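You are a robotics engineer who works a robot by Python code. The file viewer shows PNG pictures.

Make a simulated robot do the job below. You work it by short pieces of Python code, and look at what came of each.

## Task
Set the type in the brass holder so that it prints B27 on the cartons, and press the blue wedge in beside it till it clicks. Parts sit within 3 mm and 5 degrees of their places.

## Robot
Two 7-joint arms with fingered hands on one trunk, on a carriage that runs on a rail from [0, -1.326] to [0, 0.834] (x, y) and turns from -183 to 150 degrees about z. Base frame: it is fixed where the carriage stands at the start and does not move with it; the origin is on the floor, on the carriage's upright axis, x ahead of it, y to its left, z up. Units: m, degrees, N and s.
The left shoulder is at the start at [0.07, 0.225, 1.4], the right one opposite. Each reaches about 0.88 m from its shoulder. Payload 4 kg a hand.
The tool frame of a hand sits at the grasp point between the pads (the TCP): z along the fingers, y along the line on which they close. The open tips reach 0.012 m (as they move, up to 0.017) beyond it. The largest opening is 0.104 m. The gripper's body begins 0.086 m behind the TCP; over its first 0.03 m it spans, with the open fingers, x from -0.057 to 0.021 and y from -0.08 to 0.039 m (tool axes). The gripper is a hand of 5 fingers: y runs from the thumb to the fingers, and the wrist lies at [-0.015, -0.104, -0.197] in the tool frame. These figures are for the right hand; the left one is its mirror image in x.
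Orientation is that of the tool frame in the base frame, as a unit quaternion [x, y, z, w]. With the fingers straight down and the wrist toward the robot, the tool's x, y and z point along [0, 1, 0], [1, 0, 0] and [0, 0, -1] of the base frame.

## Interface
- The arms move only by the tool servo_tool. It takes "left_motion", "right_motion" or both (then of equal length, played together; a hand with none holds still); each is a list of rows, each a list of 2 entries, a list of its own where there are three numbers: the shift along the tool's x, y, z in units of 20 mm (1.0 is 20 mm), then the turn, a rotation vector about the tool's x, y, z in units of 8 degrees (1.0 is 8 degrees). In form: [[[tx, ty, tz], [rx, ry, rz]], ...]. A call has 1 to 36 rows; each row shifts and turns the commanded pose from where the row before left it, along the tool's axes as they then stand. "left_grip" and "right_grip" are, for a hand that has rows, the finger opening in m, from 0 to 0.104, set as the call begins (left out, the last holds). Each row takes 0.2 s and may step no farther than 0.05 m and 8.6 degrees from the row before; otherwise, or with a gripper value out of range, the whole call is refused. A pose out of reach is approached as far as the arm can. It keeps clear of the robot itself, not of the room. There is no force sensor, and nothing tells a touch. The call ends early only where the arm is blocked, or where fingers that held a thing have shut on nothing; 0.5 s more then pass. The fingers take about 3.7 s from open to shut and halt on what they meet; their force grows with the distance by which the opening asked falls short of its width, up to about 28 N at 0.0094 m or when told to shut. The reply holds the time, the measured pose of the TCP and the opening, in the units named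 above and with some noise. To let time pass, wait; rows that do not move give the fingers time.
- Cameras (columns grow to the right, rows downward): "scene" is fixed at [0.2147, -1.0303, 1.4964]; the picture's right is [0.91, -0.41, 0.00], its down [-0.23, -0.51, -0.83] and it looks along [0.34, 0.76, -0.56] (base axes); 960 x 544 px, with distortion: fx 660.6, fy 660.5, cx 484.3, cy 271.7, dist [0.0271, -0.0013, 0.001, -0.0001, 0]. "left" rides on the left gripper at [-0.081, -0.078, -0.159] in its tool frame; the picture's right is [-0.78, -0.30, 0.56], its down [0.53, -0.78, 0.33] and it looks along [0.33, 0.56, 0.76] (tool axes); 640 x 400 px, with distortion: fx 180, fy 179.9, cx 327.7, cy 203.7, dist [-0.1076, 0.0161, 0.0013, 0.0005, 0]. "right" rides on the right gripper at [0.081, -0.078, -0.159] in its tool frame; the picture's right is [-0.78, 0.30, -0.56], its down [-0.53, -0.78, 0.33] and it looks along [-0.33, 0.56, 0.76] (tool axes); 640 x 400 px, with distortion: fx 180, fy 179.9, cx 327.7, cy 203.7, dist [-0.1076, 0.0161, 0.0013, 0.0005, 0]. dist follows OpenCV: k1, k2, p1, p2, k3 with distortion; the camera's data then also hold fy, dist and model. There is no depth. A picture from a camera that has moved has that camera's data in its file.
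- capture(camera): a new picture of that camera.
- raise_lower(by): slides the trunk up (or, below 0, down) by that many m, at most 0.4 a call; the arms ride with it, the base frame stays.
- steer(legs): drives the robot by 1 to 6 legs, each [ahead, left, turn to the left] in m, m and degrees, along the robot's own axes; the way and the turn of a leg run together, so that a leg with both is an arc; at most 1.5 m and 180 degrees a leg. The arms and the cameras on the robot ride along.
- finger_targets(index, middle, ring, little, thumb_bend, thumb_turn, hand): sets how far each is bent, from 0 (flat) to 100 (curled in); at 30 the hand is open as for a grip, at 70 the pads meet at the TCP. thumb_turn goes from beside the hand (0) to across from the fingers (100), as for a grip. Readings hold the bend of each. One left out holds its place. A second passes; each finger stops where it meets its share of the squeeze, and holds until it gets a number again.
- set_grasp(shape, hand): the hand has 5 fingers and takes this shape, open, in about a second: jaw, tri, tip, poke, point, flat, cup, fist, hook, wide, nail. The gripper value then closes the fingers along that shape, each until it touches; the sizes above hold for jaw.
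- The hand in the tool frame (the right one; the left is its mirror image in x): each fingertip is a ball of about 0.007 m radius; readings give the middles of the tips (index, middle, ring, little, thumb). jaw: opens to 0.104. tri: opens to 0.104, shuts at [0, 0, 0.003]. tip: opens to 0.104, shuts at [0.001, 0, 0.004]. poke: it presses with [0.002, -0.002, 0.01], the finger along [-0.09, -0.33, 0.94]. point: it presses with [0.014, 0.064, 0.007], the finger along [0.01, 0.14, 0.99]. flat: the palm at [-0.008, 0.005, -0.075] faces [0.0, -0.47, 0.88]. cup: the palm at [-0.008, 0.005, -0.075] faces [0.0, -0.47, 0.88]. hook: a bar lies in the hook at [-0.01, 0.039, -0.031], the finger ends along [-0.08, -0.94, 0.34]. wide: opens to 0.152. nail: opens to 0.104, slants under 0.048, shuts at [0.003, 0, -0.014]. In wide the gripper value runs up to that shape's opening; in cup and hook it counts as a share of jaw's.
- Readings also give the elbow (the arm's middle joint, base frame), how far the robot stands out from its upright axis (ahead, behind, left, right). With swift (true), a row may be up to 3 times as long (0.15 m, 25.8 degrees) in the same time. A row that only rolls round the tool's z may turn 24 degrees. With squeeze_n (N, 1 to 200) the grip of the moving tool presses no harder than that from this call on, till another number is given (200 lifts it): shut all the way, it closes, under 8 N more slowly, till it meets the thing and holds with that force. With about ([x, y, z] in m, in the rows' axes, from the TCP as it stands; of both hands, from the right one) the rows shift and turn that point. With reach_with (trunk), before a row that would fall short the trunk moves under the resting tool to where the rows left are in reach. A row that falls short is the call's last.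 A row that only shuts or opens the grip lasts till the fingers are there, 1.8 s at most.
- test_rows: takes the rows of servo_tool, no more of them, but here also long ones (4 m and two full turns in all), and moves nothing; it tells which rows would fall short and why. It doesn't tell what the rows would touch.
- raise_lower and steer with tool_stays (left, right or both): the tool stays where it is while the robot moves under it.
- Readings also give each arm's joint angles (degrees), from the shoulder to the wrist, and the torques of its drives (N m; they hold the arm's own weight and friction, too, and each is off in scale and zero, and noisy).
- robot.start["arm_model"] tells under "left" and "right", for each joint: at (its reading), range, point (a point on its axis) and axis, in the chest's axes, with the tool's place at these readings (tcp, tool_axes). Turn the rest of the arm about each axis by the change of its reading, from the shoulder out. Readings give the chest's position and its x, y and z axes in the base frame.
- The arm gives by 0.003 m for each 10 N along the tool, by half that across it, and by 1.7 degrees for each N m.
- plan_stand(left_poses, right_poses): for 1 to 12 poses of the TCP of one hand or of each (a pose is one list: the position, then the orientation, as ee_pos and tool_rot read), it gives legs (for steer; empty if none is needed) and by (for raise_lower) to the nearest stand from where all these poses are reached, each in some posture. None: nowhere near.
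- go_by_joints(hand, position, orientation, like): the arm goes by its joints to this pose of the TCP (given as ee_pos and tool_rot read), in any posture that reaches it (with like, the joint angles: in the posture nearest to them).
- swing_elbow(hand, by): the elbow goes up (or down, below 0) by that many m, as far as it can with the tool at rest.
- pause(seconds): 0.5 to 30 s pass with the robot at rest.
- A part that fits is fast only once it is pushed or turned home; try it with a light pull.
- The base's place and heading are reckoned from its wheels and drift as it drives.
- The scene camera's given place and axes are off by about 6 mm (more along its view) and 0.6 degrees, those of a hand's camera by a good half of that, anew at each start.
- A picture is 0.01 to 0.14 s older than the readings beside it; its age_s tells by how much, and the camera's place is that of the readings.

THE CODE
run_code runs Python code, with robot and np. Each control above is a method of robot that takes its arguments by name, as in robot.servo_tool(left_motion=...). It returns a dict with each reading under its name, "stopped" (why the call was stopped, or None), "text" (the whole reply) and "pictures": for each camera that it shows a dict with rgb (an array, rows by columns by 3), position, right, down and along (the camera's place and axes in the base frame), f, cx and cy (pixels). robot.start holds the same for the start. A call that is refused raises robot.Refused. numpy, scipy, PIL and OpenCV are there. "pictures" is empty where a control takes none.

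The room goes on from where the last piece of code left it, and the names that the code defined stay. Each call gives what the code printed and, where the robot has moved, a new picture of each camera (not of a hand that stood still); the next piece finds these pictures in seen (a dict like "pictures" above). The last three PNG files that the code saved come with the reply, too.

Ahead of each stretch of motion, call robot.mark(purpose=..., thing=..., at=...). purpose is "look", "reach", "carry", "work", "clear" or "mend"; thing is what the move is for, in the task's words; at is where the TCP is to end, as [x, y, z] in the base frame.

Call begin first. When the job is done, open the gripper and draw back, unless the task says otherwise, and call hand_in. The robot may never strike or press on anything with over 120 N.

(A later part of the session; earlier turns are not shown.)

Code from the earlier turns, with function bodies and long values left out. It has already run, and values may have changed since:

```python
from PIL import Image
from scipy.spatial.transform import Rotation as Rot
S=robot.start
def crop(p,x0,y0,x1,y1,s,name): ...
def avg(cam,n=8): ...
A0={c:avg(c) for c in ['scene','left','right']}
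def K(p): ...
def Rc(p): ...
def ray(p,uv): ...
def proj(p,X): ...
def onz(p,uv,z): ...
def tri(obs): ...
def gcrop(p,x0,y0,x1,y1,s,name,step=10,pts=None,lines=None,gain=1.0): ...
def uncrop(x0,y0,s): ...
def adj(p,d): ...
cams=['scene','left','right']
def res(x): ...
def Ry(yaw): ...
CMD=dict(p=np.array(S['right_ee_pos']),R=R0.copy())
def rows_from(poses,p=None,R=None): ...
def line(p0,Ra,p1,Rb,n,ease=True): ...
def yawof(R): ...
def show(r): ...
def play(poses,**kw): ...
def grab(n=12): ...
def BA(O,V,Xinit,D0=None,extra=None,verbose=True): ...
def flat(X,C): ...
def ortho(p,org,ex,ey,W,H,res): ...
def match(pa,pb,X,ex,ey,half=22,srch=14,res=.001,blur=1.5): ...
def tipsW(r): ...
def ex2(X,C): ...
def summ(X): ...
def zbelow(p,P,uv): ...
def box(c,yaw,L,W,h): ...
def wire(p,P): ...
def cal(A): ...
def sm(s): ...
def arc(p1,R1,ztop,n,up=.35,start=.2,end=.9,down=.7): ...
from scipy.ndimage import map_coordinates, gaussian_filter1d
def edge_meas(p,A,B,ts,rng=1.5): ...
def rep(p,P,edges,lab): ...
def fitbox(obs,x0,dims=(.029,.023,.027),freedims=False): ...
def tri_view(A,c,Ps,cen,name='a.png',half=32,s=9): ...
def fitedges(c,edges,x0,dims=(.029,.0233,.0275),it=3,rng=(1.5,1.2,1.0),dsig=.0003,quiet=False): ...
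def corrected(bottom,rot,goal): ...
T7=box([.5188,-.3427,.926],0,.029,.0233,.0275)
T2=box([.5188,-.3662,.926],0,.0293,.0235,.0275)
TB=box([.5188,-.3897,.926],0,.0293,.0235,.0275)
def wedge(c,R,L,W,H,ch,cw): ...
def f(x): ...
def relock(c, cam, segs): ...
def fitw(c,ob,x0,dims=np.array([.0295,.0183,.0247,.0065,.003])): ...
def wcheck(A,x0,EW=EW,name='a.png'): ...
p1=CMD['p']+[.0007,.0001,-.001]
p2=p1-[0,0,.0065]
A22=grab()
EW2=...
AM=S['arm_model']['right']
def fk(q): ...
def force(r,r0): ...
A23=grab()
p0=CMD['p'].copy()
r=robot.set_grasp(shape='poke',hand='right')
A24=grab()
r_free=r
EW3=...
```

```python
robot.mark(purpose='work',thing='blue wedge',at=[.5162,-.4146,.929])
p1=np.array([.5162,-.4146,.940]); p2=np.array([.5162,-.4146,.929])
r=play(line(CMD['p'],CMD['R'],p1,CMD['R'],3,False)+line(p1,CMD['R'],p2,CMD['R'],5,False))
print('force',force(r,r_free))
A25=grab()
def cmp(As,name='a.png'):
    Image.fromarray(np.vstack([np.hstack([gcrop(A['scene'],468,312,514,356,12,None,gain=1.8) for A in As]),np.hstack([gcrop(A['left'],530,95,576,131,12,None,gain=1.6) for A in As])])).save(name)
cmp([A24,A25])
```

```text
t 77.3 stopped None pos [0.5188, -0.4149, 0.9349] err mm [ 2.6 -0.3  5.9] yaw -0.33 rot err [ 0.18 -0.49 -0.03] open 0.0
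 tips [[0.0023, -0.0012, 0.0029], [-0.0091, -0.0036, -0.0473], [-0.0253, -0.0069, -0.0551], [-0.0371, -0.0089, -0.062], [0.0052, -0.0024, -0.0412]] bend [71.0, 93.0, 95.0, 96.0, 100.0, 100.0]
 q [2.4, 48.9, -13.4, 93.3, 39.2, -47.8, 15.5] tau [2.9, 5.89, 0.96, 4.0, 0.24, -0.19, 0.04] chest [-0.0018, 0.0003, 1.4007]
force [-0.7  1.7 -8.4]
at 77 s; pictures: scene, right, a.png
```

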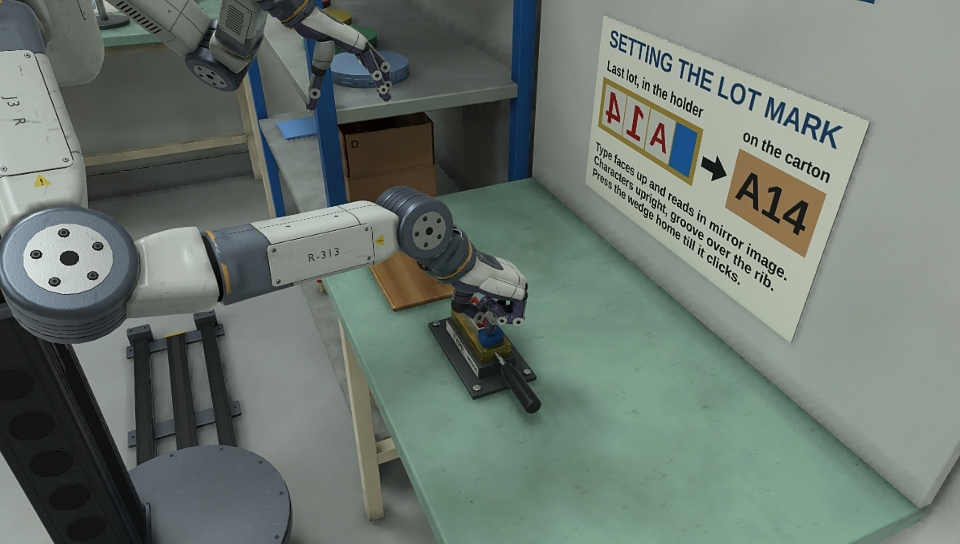

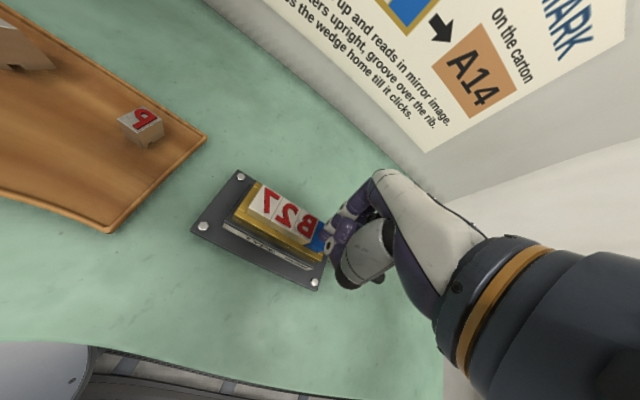

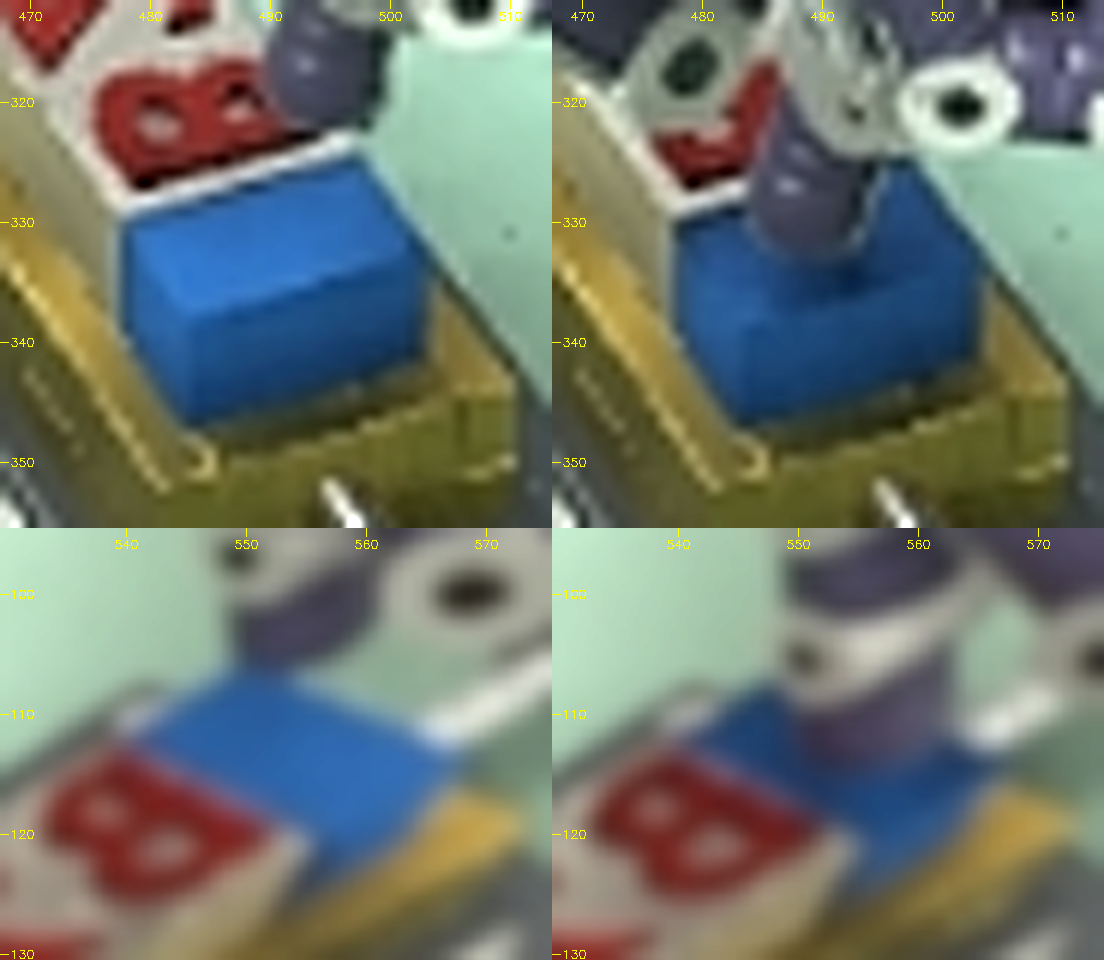

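```python
r=play(line(CMD['p'],CMD['R'],CMD['p']-[0,0,.007],CMD['R'],4,False))
print('force',force(r,r_free))
A26=grab(); cmp([A24,A25,A26])
```

```text
t 78.6 stopped None pos [0.5199, -0.4152, 0.9334] err mm [ 3.7 -0.6 11.4] yaw -0.33 rot err [-0.06 -1.05 -0.03] open 0.0
 tips [[0.0032, -0.0017, 0.0019], [-0.0091, -0.0036, -0.0473], [-0.0253, -0.0069, -0.0551], [-0.0371, -0.0089, -0.062], [0.0052, -0.0024, -0.0412]] bend [72.0, 93.0, 95.0, 96.0, 100.0, 100.0]
 q [2.5, 48.7, -13.5, 92.8, 39.1, -47.3, 15.3] tau [-1.23, 4.14, -3.02, 1.15, 0.63, -1.2, 0.02] chest [-0.0008, 0.0019, 1.3999]
force [ -0.5   3.  -18.9]
at 79 s; pictures: scene, a.png
```

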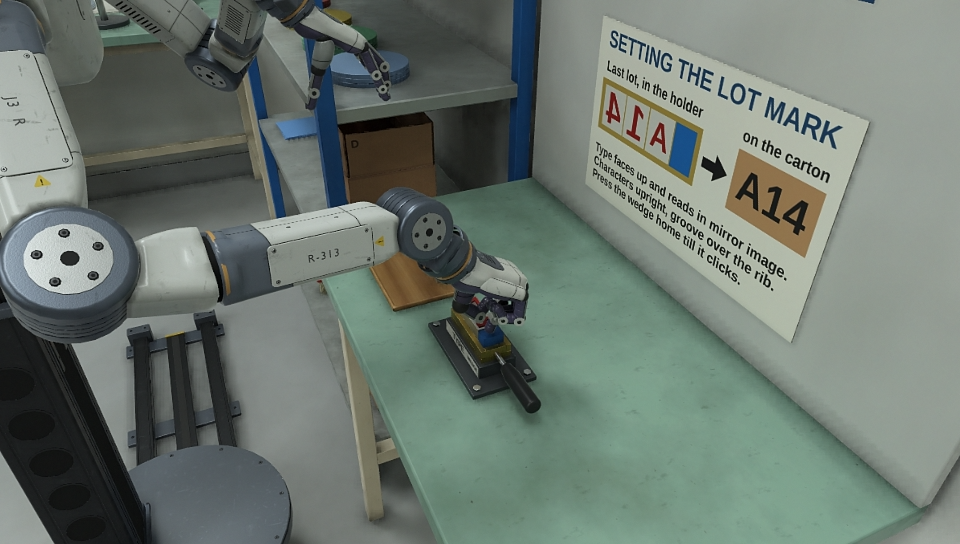

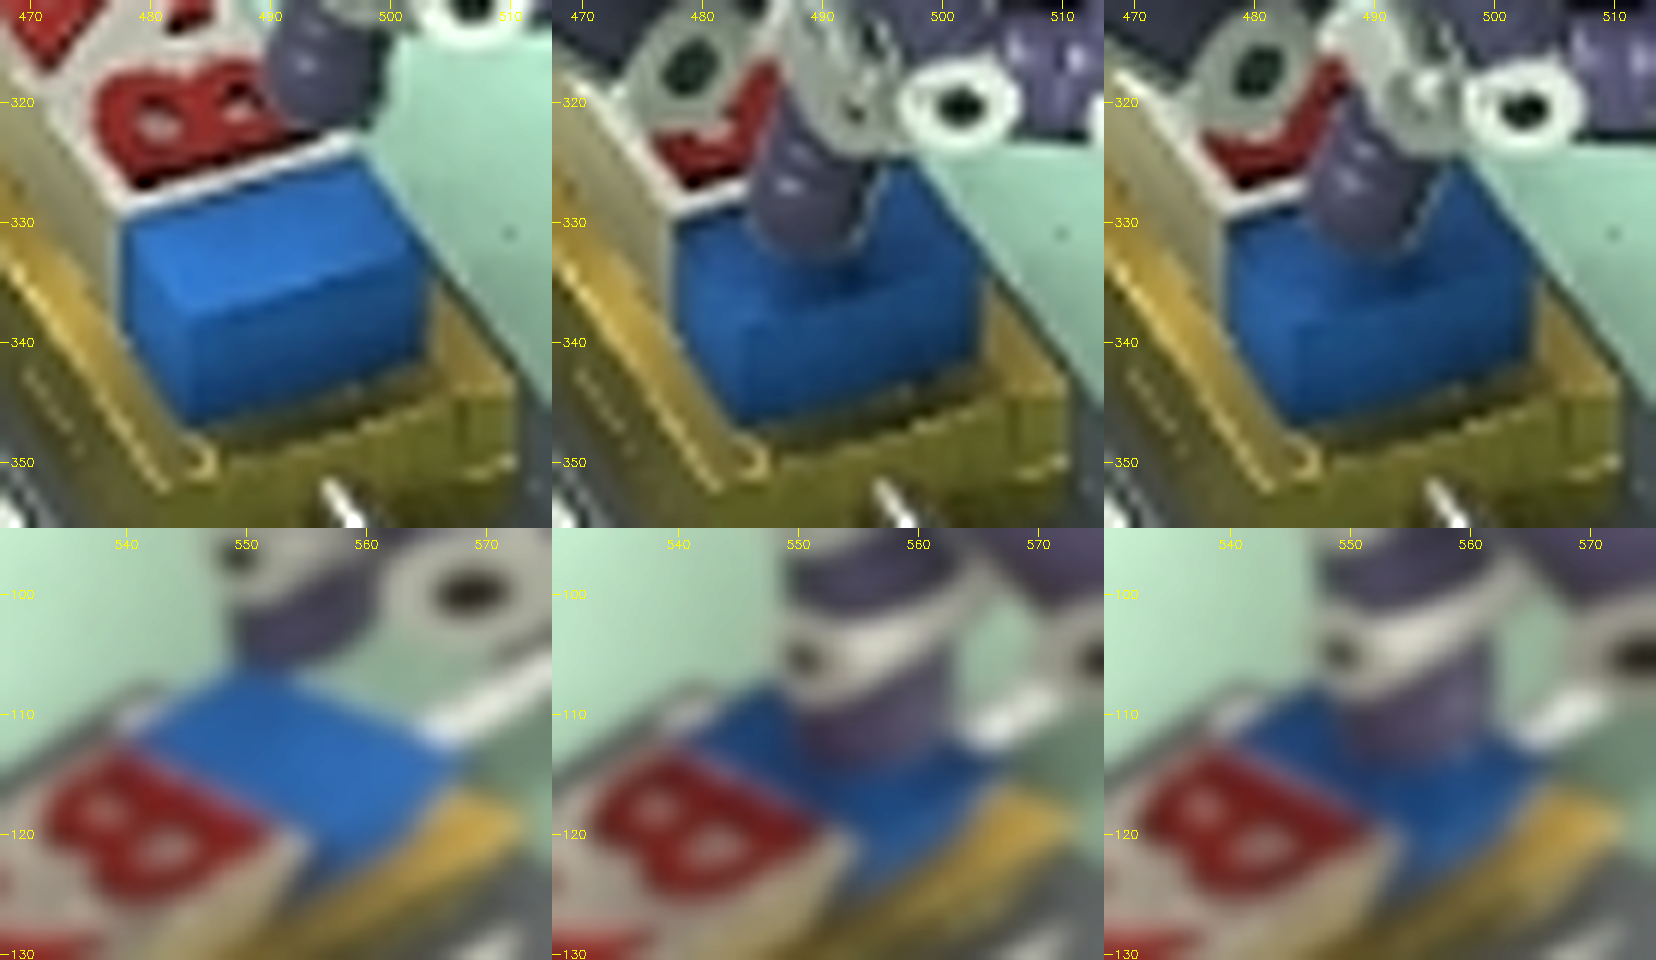

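```python
r=play(line(CMD['p'],CMD['R'],CMD['p']-[.001,.0005,.010],CMD['R'],5,False))
print('force',force(r,r_free)); print(r['text'][:300])
A27=grab(); cmp([A24,A26,A27])
```

```text
t 80.0 stopped None pos [0.5234, -0.4152, 0.9336] err mm [ 8.2 -0.1 21.6] yaw -0.33 rot err [ 0.18 -1.62 -0.03] open 0.0
 tips [[0.0018, -0.0041, 0.0012], [-0.0091, -0.0036, -0.0473], [-0.0253, -0.0069, -0.0551], [-0.0371, -0.0089, -0.062], [0.0052, -0.0024, -0.0412]] bend [73.0, 93.0, 95.0, 96.0, 100.0, 100.0]
 q [2.8, 48.4, -13.5, 91.9, 39.1, -46.2, 14.9] tau [-7.14, 1.81, -8.79, -3.88, 0.94, -3.34, -0.18] chest [-0.0024, 0.0028, 1.4]
force [ -2.6   3.1 -33.6]
time_s: 80.0
left_ee_pos: [0.4483, -0.0294, 1.1349]
left_tool_rot: [0.707, 0.707, 0.001, 0.002]
left_opening: 0.1035
left_shape: jaw
left_bend: [30.0, 30.0, 30.0, 30.0, 30.0, 97.0]
left_fingertips: [[-0.0064, 0.0586, 0.0025], [0.0114, 0.059, 0.0041], [0.0283, 0.06, -0.0001], [0.0431, 0.0564, -0.0192
at 80 s; pictures: scene, right, a.png
```

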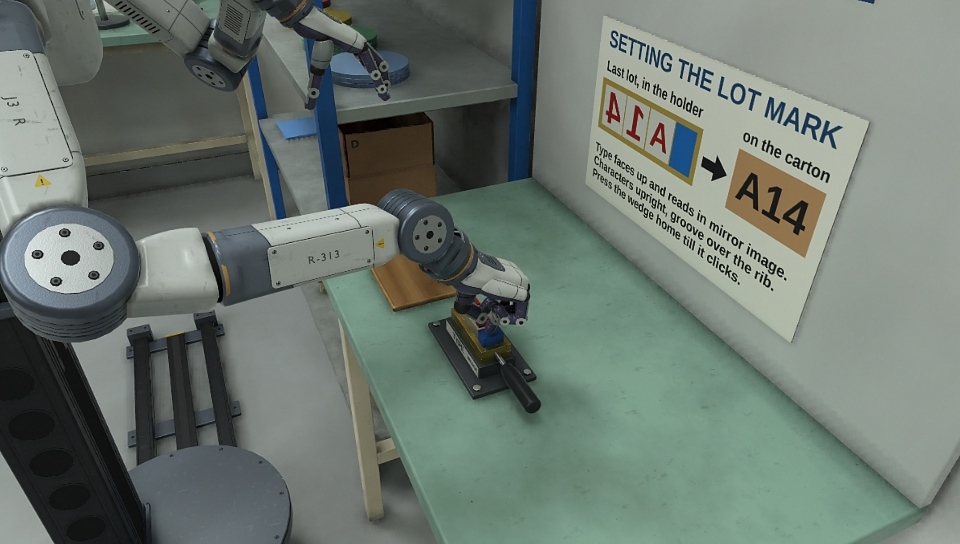

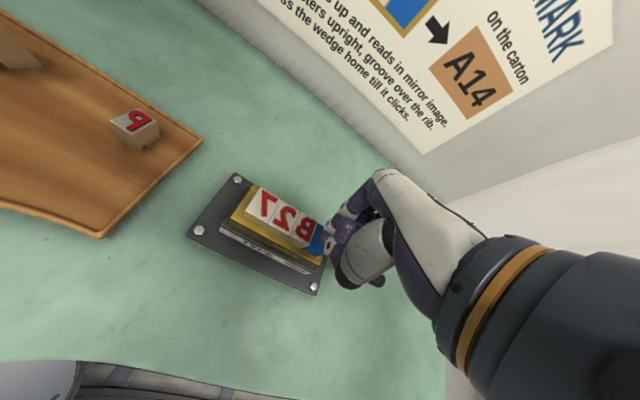

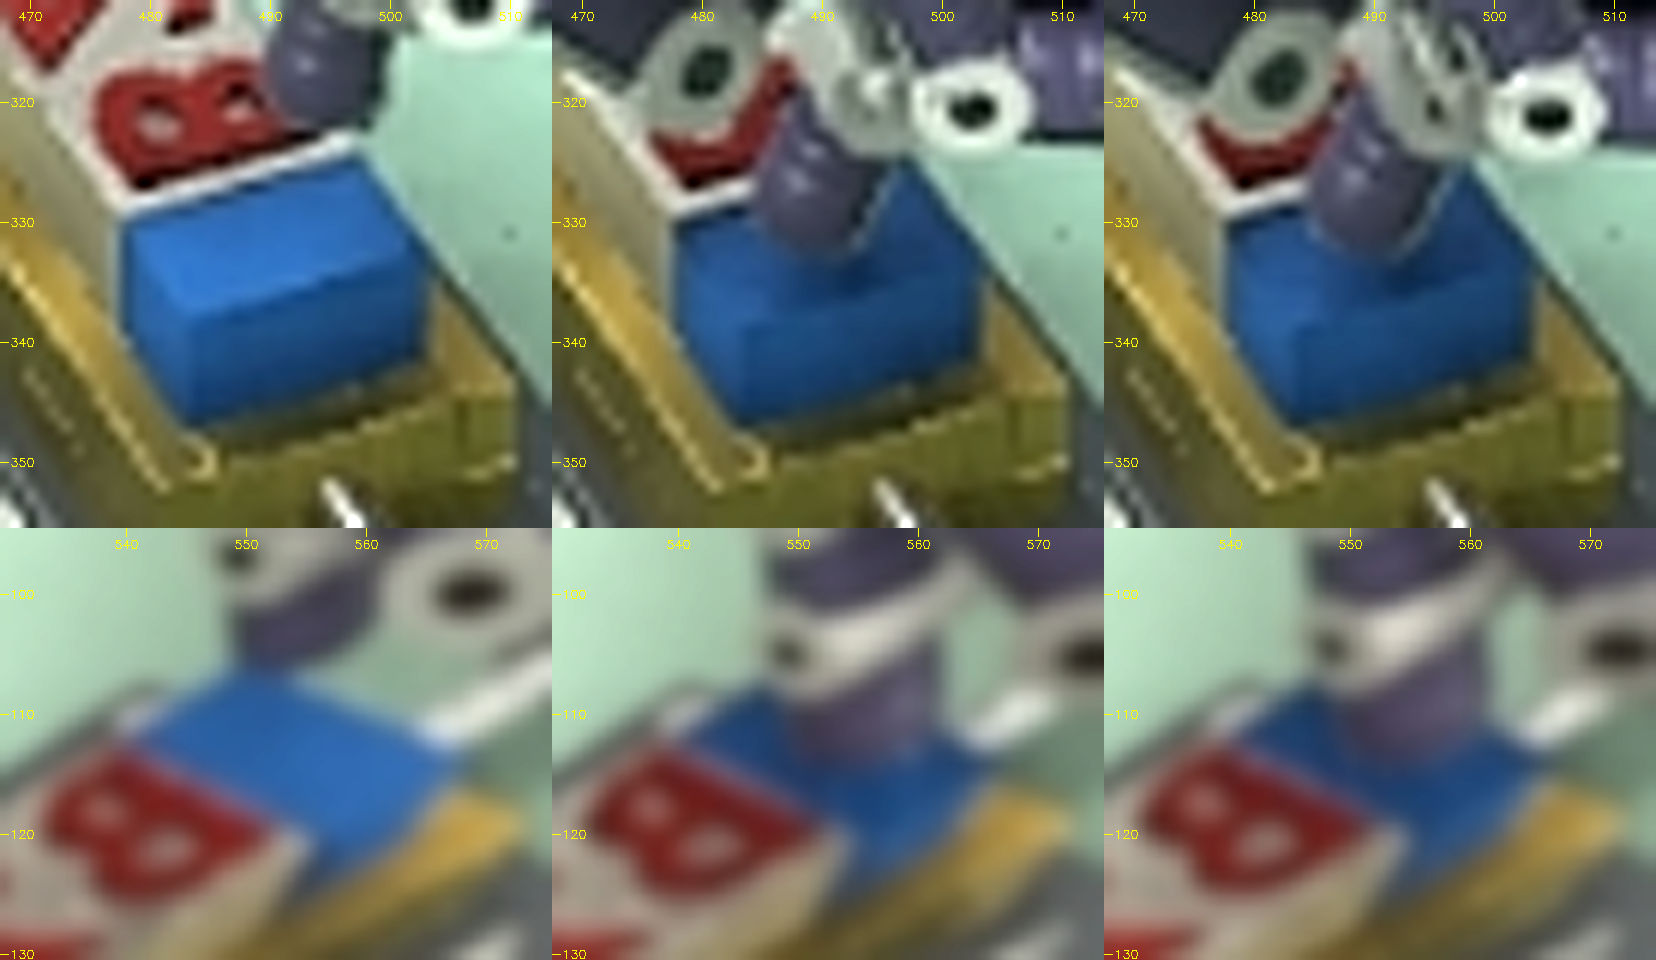

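```python
robot.mark(purpose='reach',thing='blue wedge',at=[.5205,-.4125,.924])
p1=np.array([.5162,-.4146,.938]); p2=np.array([.5200,-.4127,.951])
r=play(line(CMD['p'],CMD['R'],p1,CMD['R'],4,False)+line(p1,CMD['R'],p2,CMD['R'],2,False))
r=robot.set_grasp(shape='tip',hand='right'); show(r)
A28=grab(); cmp([A24,A27,A28],'c.png')
Pe,xe=wcheck(A28,[.5188,-.4112,.925],EW3)
Wb=box([.5188,-.4112,.9255],0,.0295,.018,.018)
for n,A in dict(A23=A23,A24=A24,A25=A25,A26=A26,A27=A27,A28=A28).items():
    p=cal(A)['scene']; s_=np.arange(-3,3.01,.1)
    q=proj(p,Wb[2]+np.outer(np.linspace(.1,.9,17),Wb[1]-Wb[2]))
    pr=map_coordinates(p['f32'].mean(2),[q[:,1][None]+s_[:,None],q[:,0][None]+0*s_[:,None]],order=3).mean(1)
    g=np.gradient(pr); i=np.abs(g).argmax(); print(n,round(s_[i],2),round(g[i]*10,1))
```

```text
t 81.6 stopped None pos [0.5194, -0.414, 0.952] err mm [-0.6 -1.3  1. ] yaw -0.32 rot err [ 0.1  -0.08 -0.02] open 0.0
 tips [[0.0026, -0.0018, 0.0023], [-0.0091, -0.0036, -0.0473], [-0.0253, -0.0069, -0.0551], [-0.0371, -0.0089, -0.062], [0.006, -0.0034, -0.0405]] bend [71.0, 93.0, 95.0, 96.0, 100.0, 100.0]
 q [2.9, 50.0, -12.9, 95.6, 39.8, -50.7, 16.6] tau [6.76, 7.58, 4.56, 6.07, -0.11, 0.76, 0.05] chest [0.0003, 0.0004, 1.4004]
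t 82.5 stopped None pos [0.5195, -0.4138, 0.9522] err mm [-0.5 -1.1  1.2] yaw -0.16 rot err [ 0.02 -0.16  0.14] open 0.0959
 tips [[0.0001, 0.0572, 0.0035], [-0.0091, -0.0036, -0.0473], [-0.0253, -0.0069, -0.0551], [-0.0371, -0.0089, -0.062], [0.0003, -0.0573, 0.0025]] bend [31.0, 93.0, 95.0, 96.0, 36.0, 98.0]
 q [3.0, 50.0, -12.9, 95.5, 39.8, -50.7, 16.5] tau [6.67, 7.12, 4.5, 6.11, -0.23, 0.74, 0.08] chest [0.0001, 0.0005, 1.4004]
right shift mm [ 0.13 -0.64  0.  ] rms 0.11
left shift mm [-0.3  0.4  0. ] rms 0.12
top [ 0.5187 -0.4124  0.9264] bottom [ 0.5193 -0.4101  0.9086] rot [ 7.21 -2.07  1.2 ] dims [0.0301 0.0182 0.018 ] n 51 rms 1.02 sd [0.13 0.24 0.22] [1.51 0.92 0.85]
A23 -0.2 -16.6
A24 -0.1 -18.9
A25 0.6 5.2
A26 0.7 4.3
A27 0.6 4.9
A28 0.8 -26.8
at 83 s; pictures: scene, right, c.png, a.png, b.png
```

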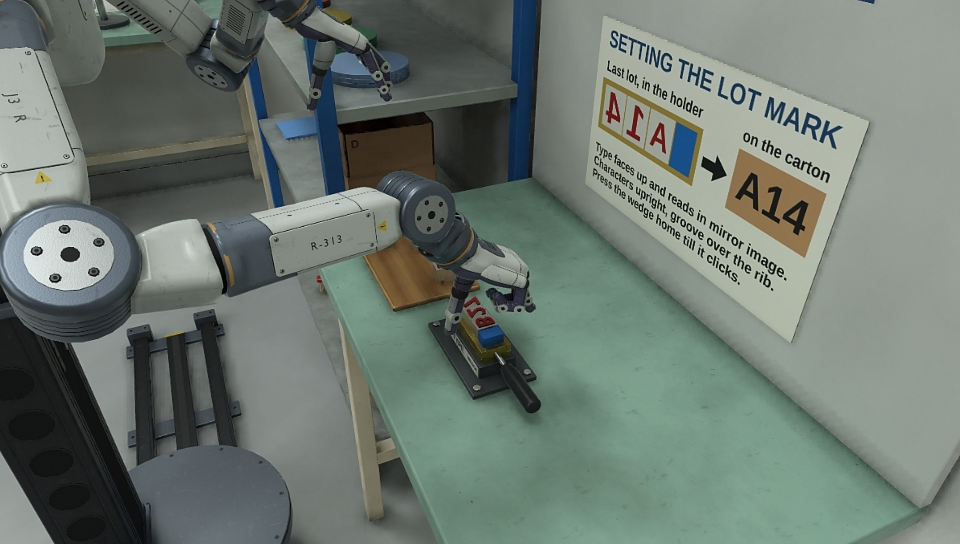

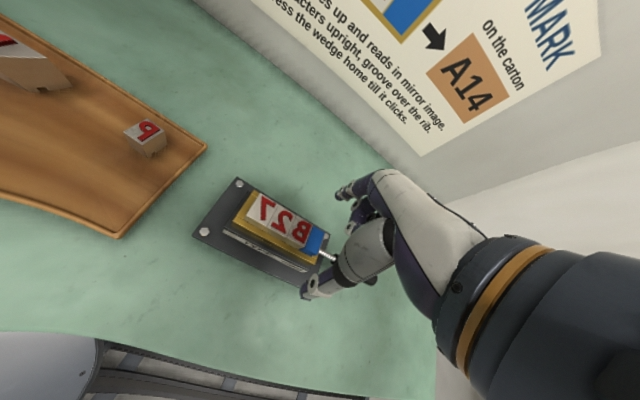

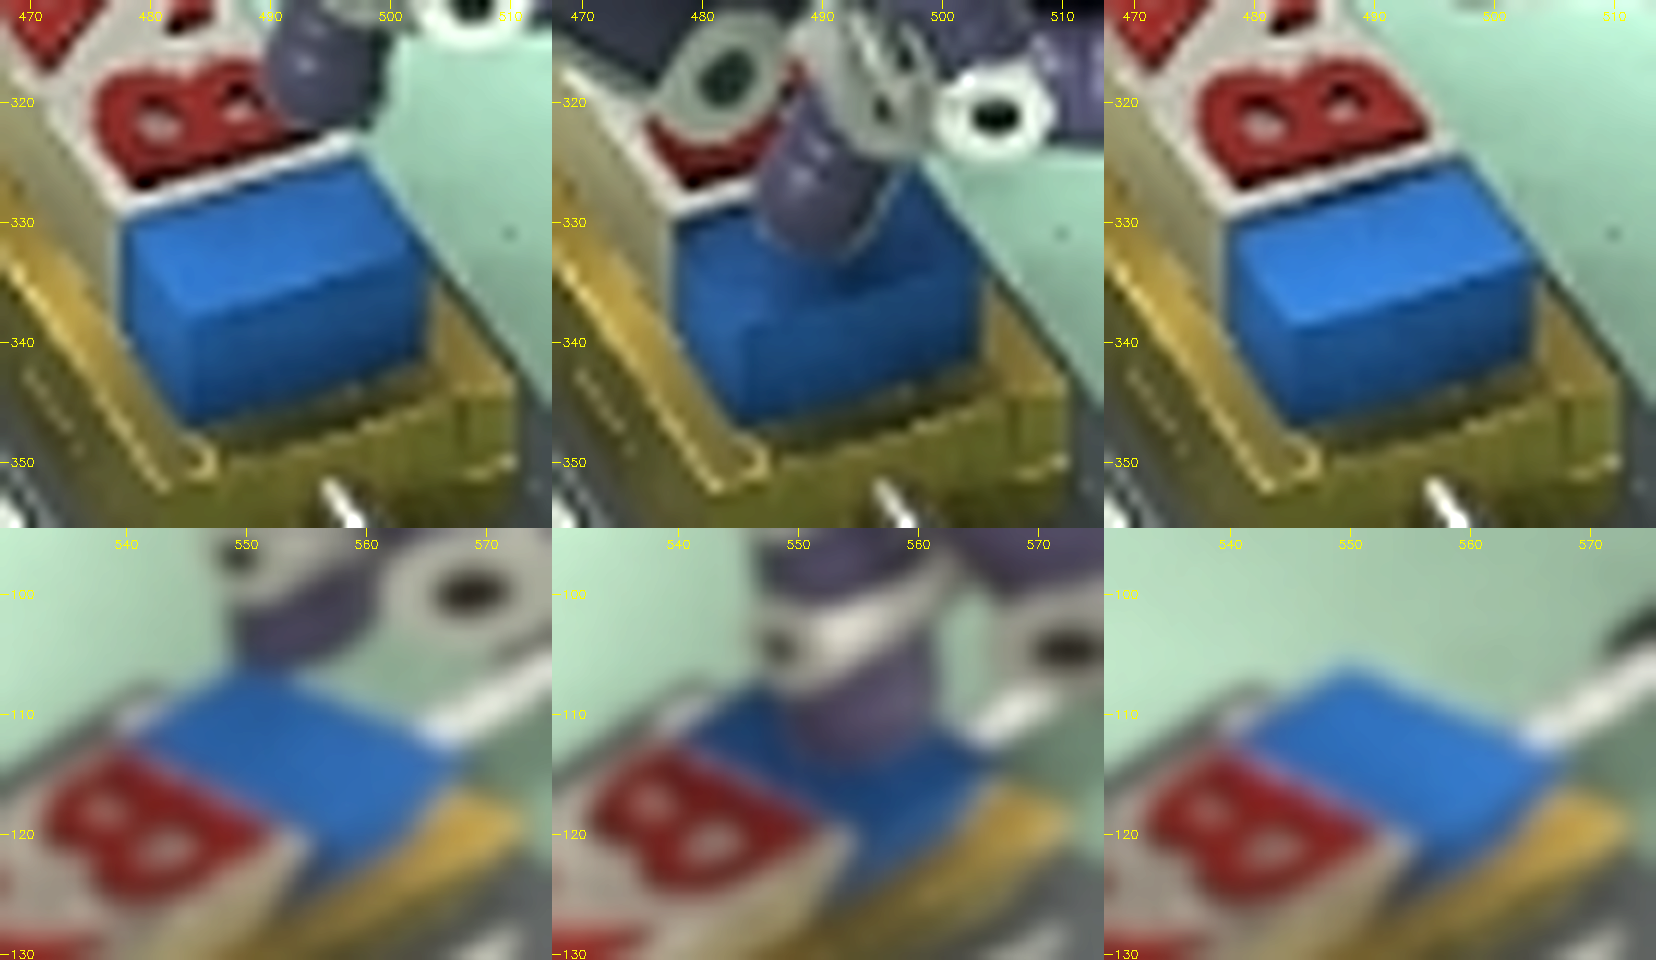

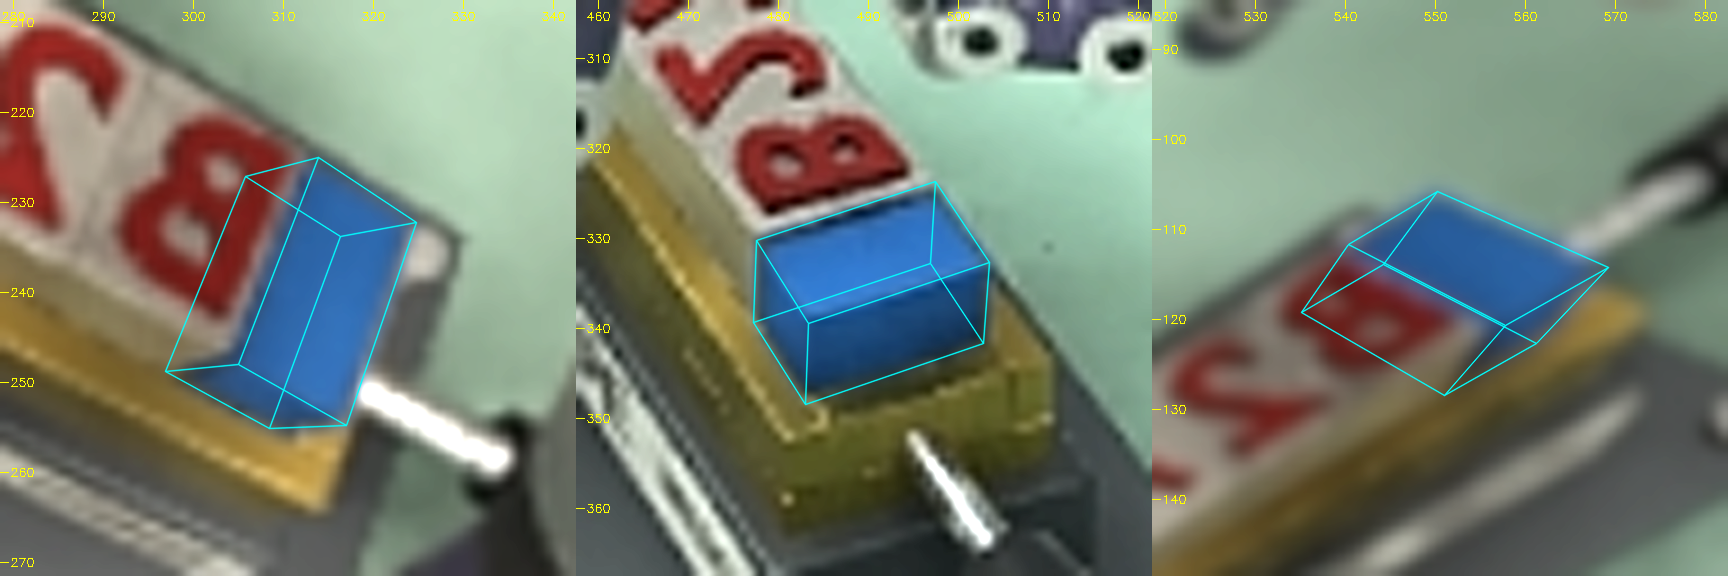

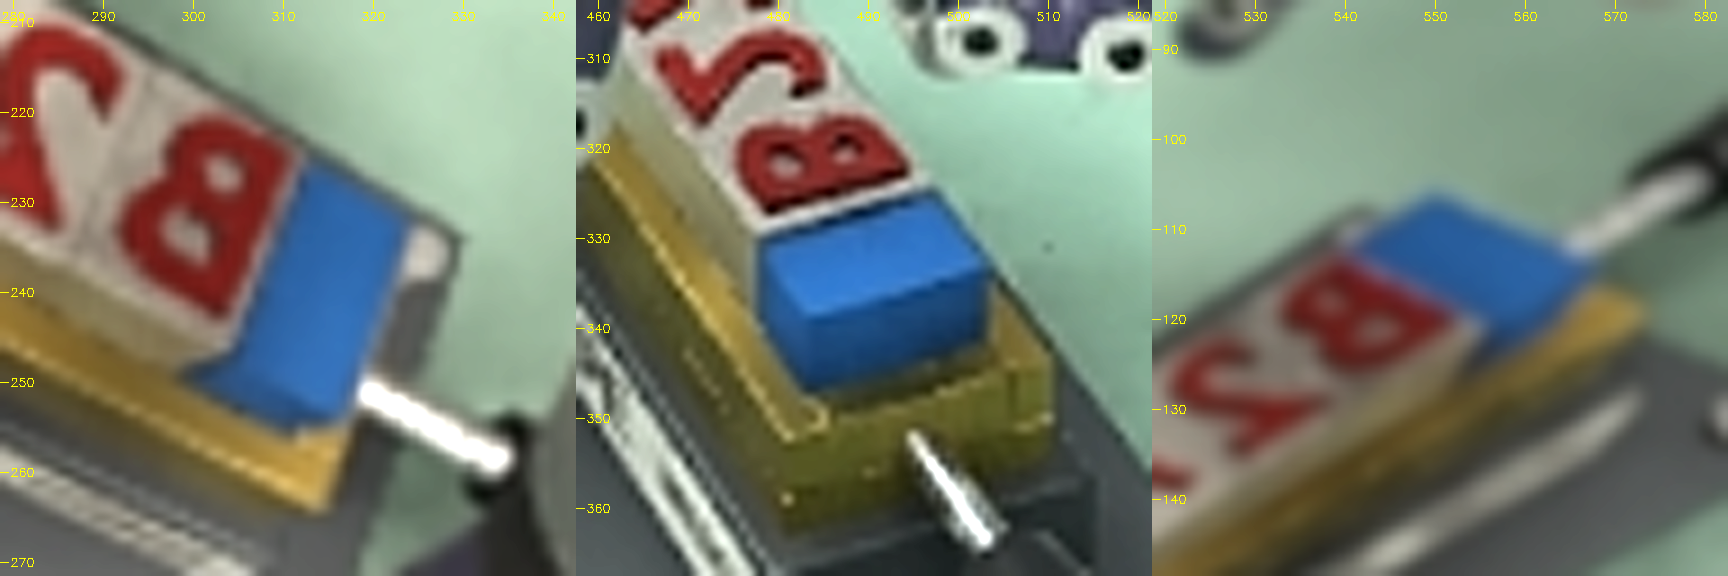

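```python
tgt=np.array([.5200,-.4130,.9235])
r=play(line(CMD['p'],CMD['R'],tgt,CMD['R'],9),right_grip=.040)
r=play([(tgt,CMD['R'])]*4,right_grip=0.0,squeeze_n=5)
r_g=r
robot.mark(purpose='work',thing='blue wedge',at=(tgt+[0,0,.003]).tolist())
r=play(line(tgt,CMD['R'],tgt+[0,0,.003],CMD['R'],3,False))
print('force',force(r,r_g),force(r,r_free))
A29=grab(); cmp([A28,A29])
def wedge_edge(A):
    p=cal(A)['scene']; s_=np.arange(-3,3.01,.1)
    q=proj(p,Wb[2]+np.outer(np.linspace(.1,.9,17),Wb[1]-Wb[2]))
    pr=map_coordinates(p['f32'].mean(2),[q[:,1][None]+s_[:,None],q[:,0][None]+0*s_[:,None]],order=3).mean(1)
    g=np.gradient(pr); i=np.abs(g).argmax(); return round(s_[i],2),round(g[i]*10,1)
print(wedge_edge(A28),wedge_edge(A29))
```

```text
t 84.8 stopped None pos [0.5194, -0.4125, 0.9237] err mm [-0.6  0.5  0.2] yaw -0.16 rot err [ 0.1  -0.08  0.14] open 0.0417
 tips [[-0.0007, 0.0276, 0.0032], [-0.0091, -0.0036, -0.0473], [-0.0253, -0.0069, -0.0551], [-0.0363, -0.0081, -0.0622], [0.0003, -0.0283, 0.0037]] bend [54.0, 93.0, 95.0, 96.0, 54.0, 100.0]
 q [3.0, 47.8, -14.3, 91.8, 38.5, -47.5, 15.1] tau [6.73, 7.26, 4.3, 6.57, -0.25, 0.76, 0.09] chest [-0.0001, 0.0006, 1.4004]
t 86.5 stopped None pos [0.5198, -0.4126, 0.9237] err mm [-0.2  0.4  0.2] yaw -0.16 rot err [ 0.02 -0.16  0.14] open 0.0265
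 tips [[-0.0005, 0.0203, 0.0042], [-0.0075, -0.004, -0.0544], [-0.0253, -0.0064, -0.063], [-0.0359, -0.0064, -0.0679], [0.0002, -0.0219, 0.0028]] bend [60.0, 98.0, 100.0, 100.0, 59.0, 100.0]
 q [3.0, 47.8, -14.3, 91.8, 38.5, -47.4, 15.1] tau [6.27, 7.17, 4.13, 6.2, -0.22, 0.62, 0.05] chest [0.0003, 0.0005, 1.4004]
t 87.4 stopped None pos [0.5209, -0.4104, 0.9251] err mm [ 0.9  2.6 -1.4] yaw -0.16 rot err [ 0.1  -0.08  0.14] open 0.0256
 tips [[-0.0005, 0.0203, 0.0042], [-0.0082, -0.0033, -0.0562], [-0.0252, -0.0063, -0.0633], [-0.0367, -0.0061, -0.0691], [0.0002, -0.0219, 0.0028]] bend [59.0, 100.0, 100.0, 100.0, 60.0, 100.0]
 q [3.0, 47.9, -14.2, 92.0, 38.6, -47.6, 15.2] tau [8.21, 7.97, 5.63, 7.45, -0.36, 0.79, 0.08] chest [0.0007, 0.0003, 1.4004]
force [-1.6 -0.5  5.3] [-1.8 -0.2  4.8]
(np.float64(0.8), np.float32(-26.8)) (np.float64(0.7), np.float32(-15.2))
at 87 s; pictures: scene, right, a.png
```

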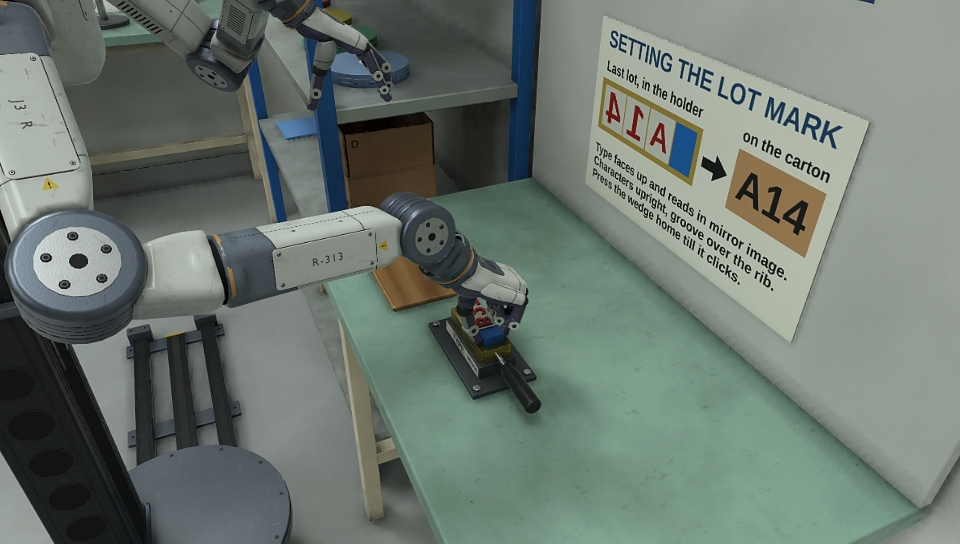

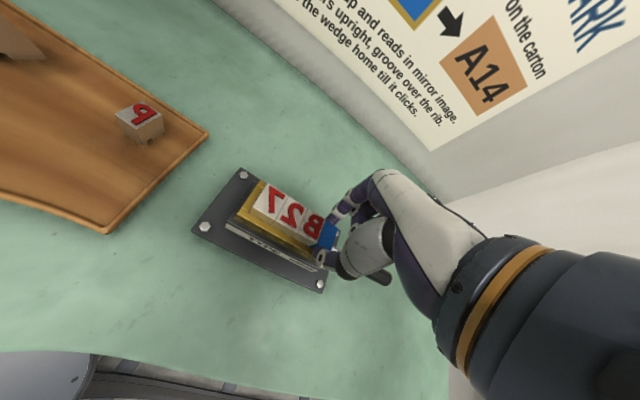

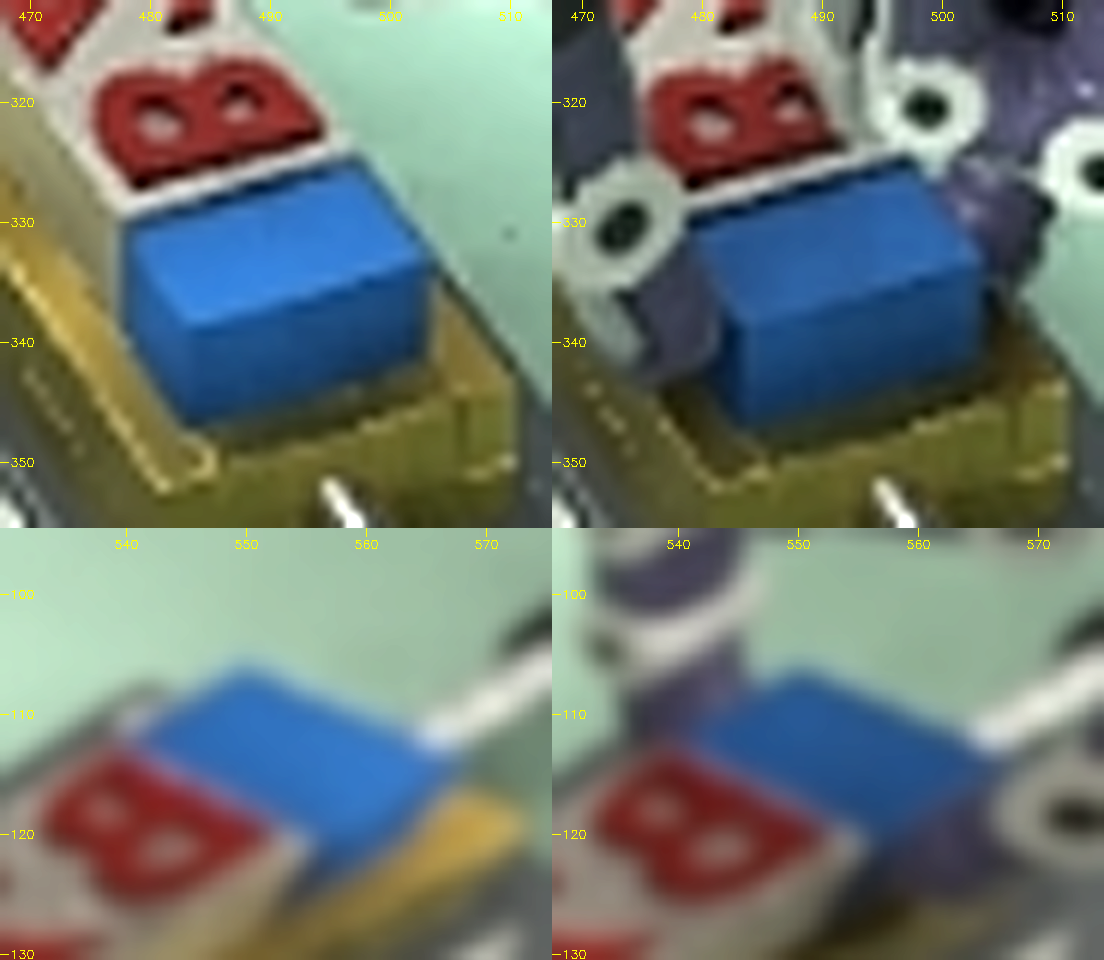

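```python
end=np.array([.45,-.42,1.04])
robot.mark(purpose='clear',thing='blue wedge',at=end.tolist())
p0=CMD['p'].copy(); Rk=CMD['R']
ps=[(p0,Rk)]*3+[(p0+[0,0,z],Rk) for z in(.003,.012,.026)]+[(p0+[-.004,0,.044],Rk)]
ps+=[(ps[-1][0]+(end-ps[-1][0])*s,Rk) for s in(.22,.47,.7,.89,1.)]
r=play(ps,right_grip=.09,squeeze_n=200)
A30=grab(); c30=cal(A30); print(wedge_edge(A30))
ims=[ortho(c30[k],(.56,-.305,.9265),(0,-1,0),(-1,0,0),560,330,.00025)[0] for k in cams]
Image.fromarray(np.clip(np.hstack(ims)*1.3,0,255).astype(np.uint8)).save('a.png')
Image.fromarray(np.hstack([gcrop(A['scene'],340,195,560,420,4,None,step=0,gain=1.4) for A in(A0,A30)])).save('b.png')
tri_view(A30,c30,[T7,T2,TB],T2.mean(0)-[0,.01,0],'c.png',half=45,s=6)
```

```text
t 91.2 stopped None pos [0.4501, -0.4185, 1.041] err mm [0.1 1.5 1. ] yaw -0.16 rot err [ 0.02 -0.16  0.14] open 0.0908
 tips [[-0.0002, 0.0521, 0.0035], [-0.0081, -0.0036, -0.0468], [-0.025, -0.0069, -0.0562], [-0.0358, -0.0092, -0.0622], [0.0, -0.0535, 0.003]] bend [35.0, 93.0, 95.0, 96.0, 35.0, 98.0]
 q [-19.2, 63.9, 6.5, 116.4, 46.6, -54.4, 26.1] tau [4.46, 8.22, 4.83, 4.25, -0.23, 0.62, 0.04] chest [0.0003, 0.0005, 1.4001]
(np.float64(0.8), np.float32(-37.7))
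at 91 s; pictures: scene, right, a.png, b.png, c.png
```

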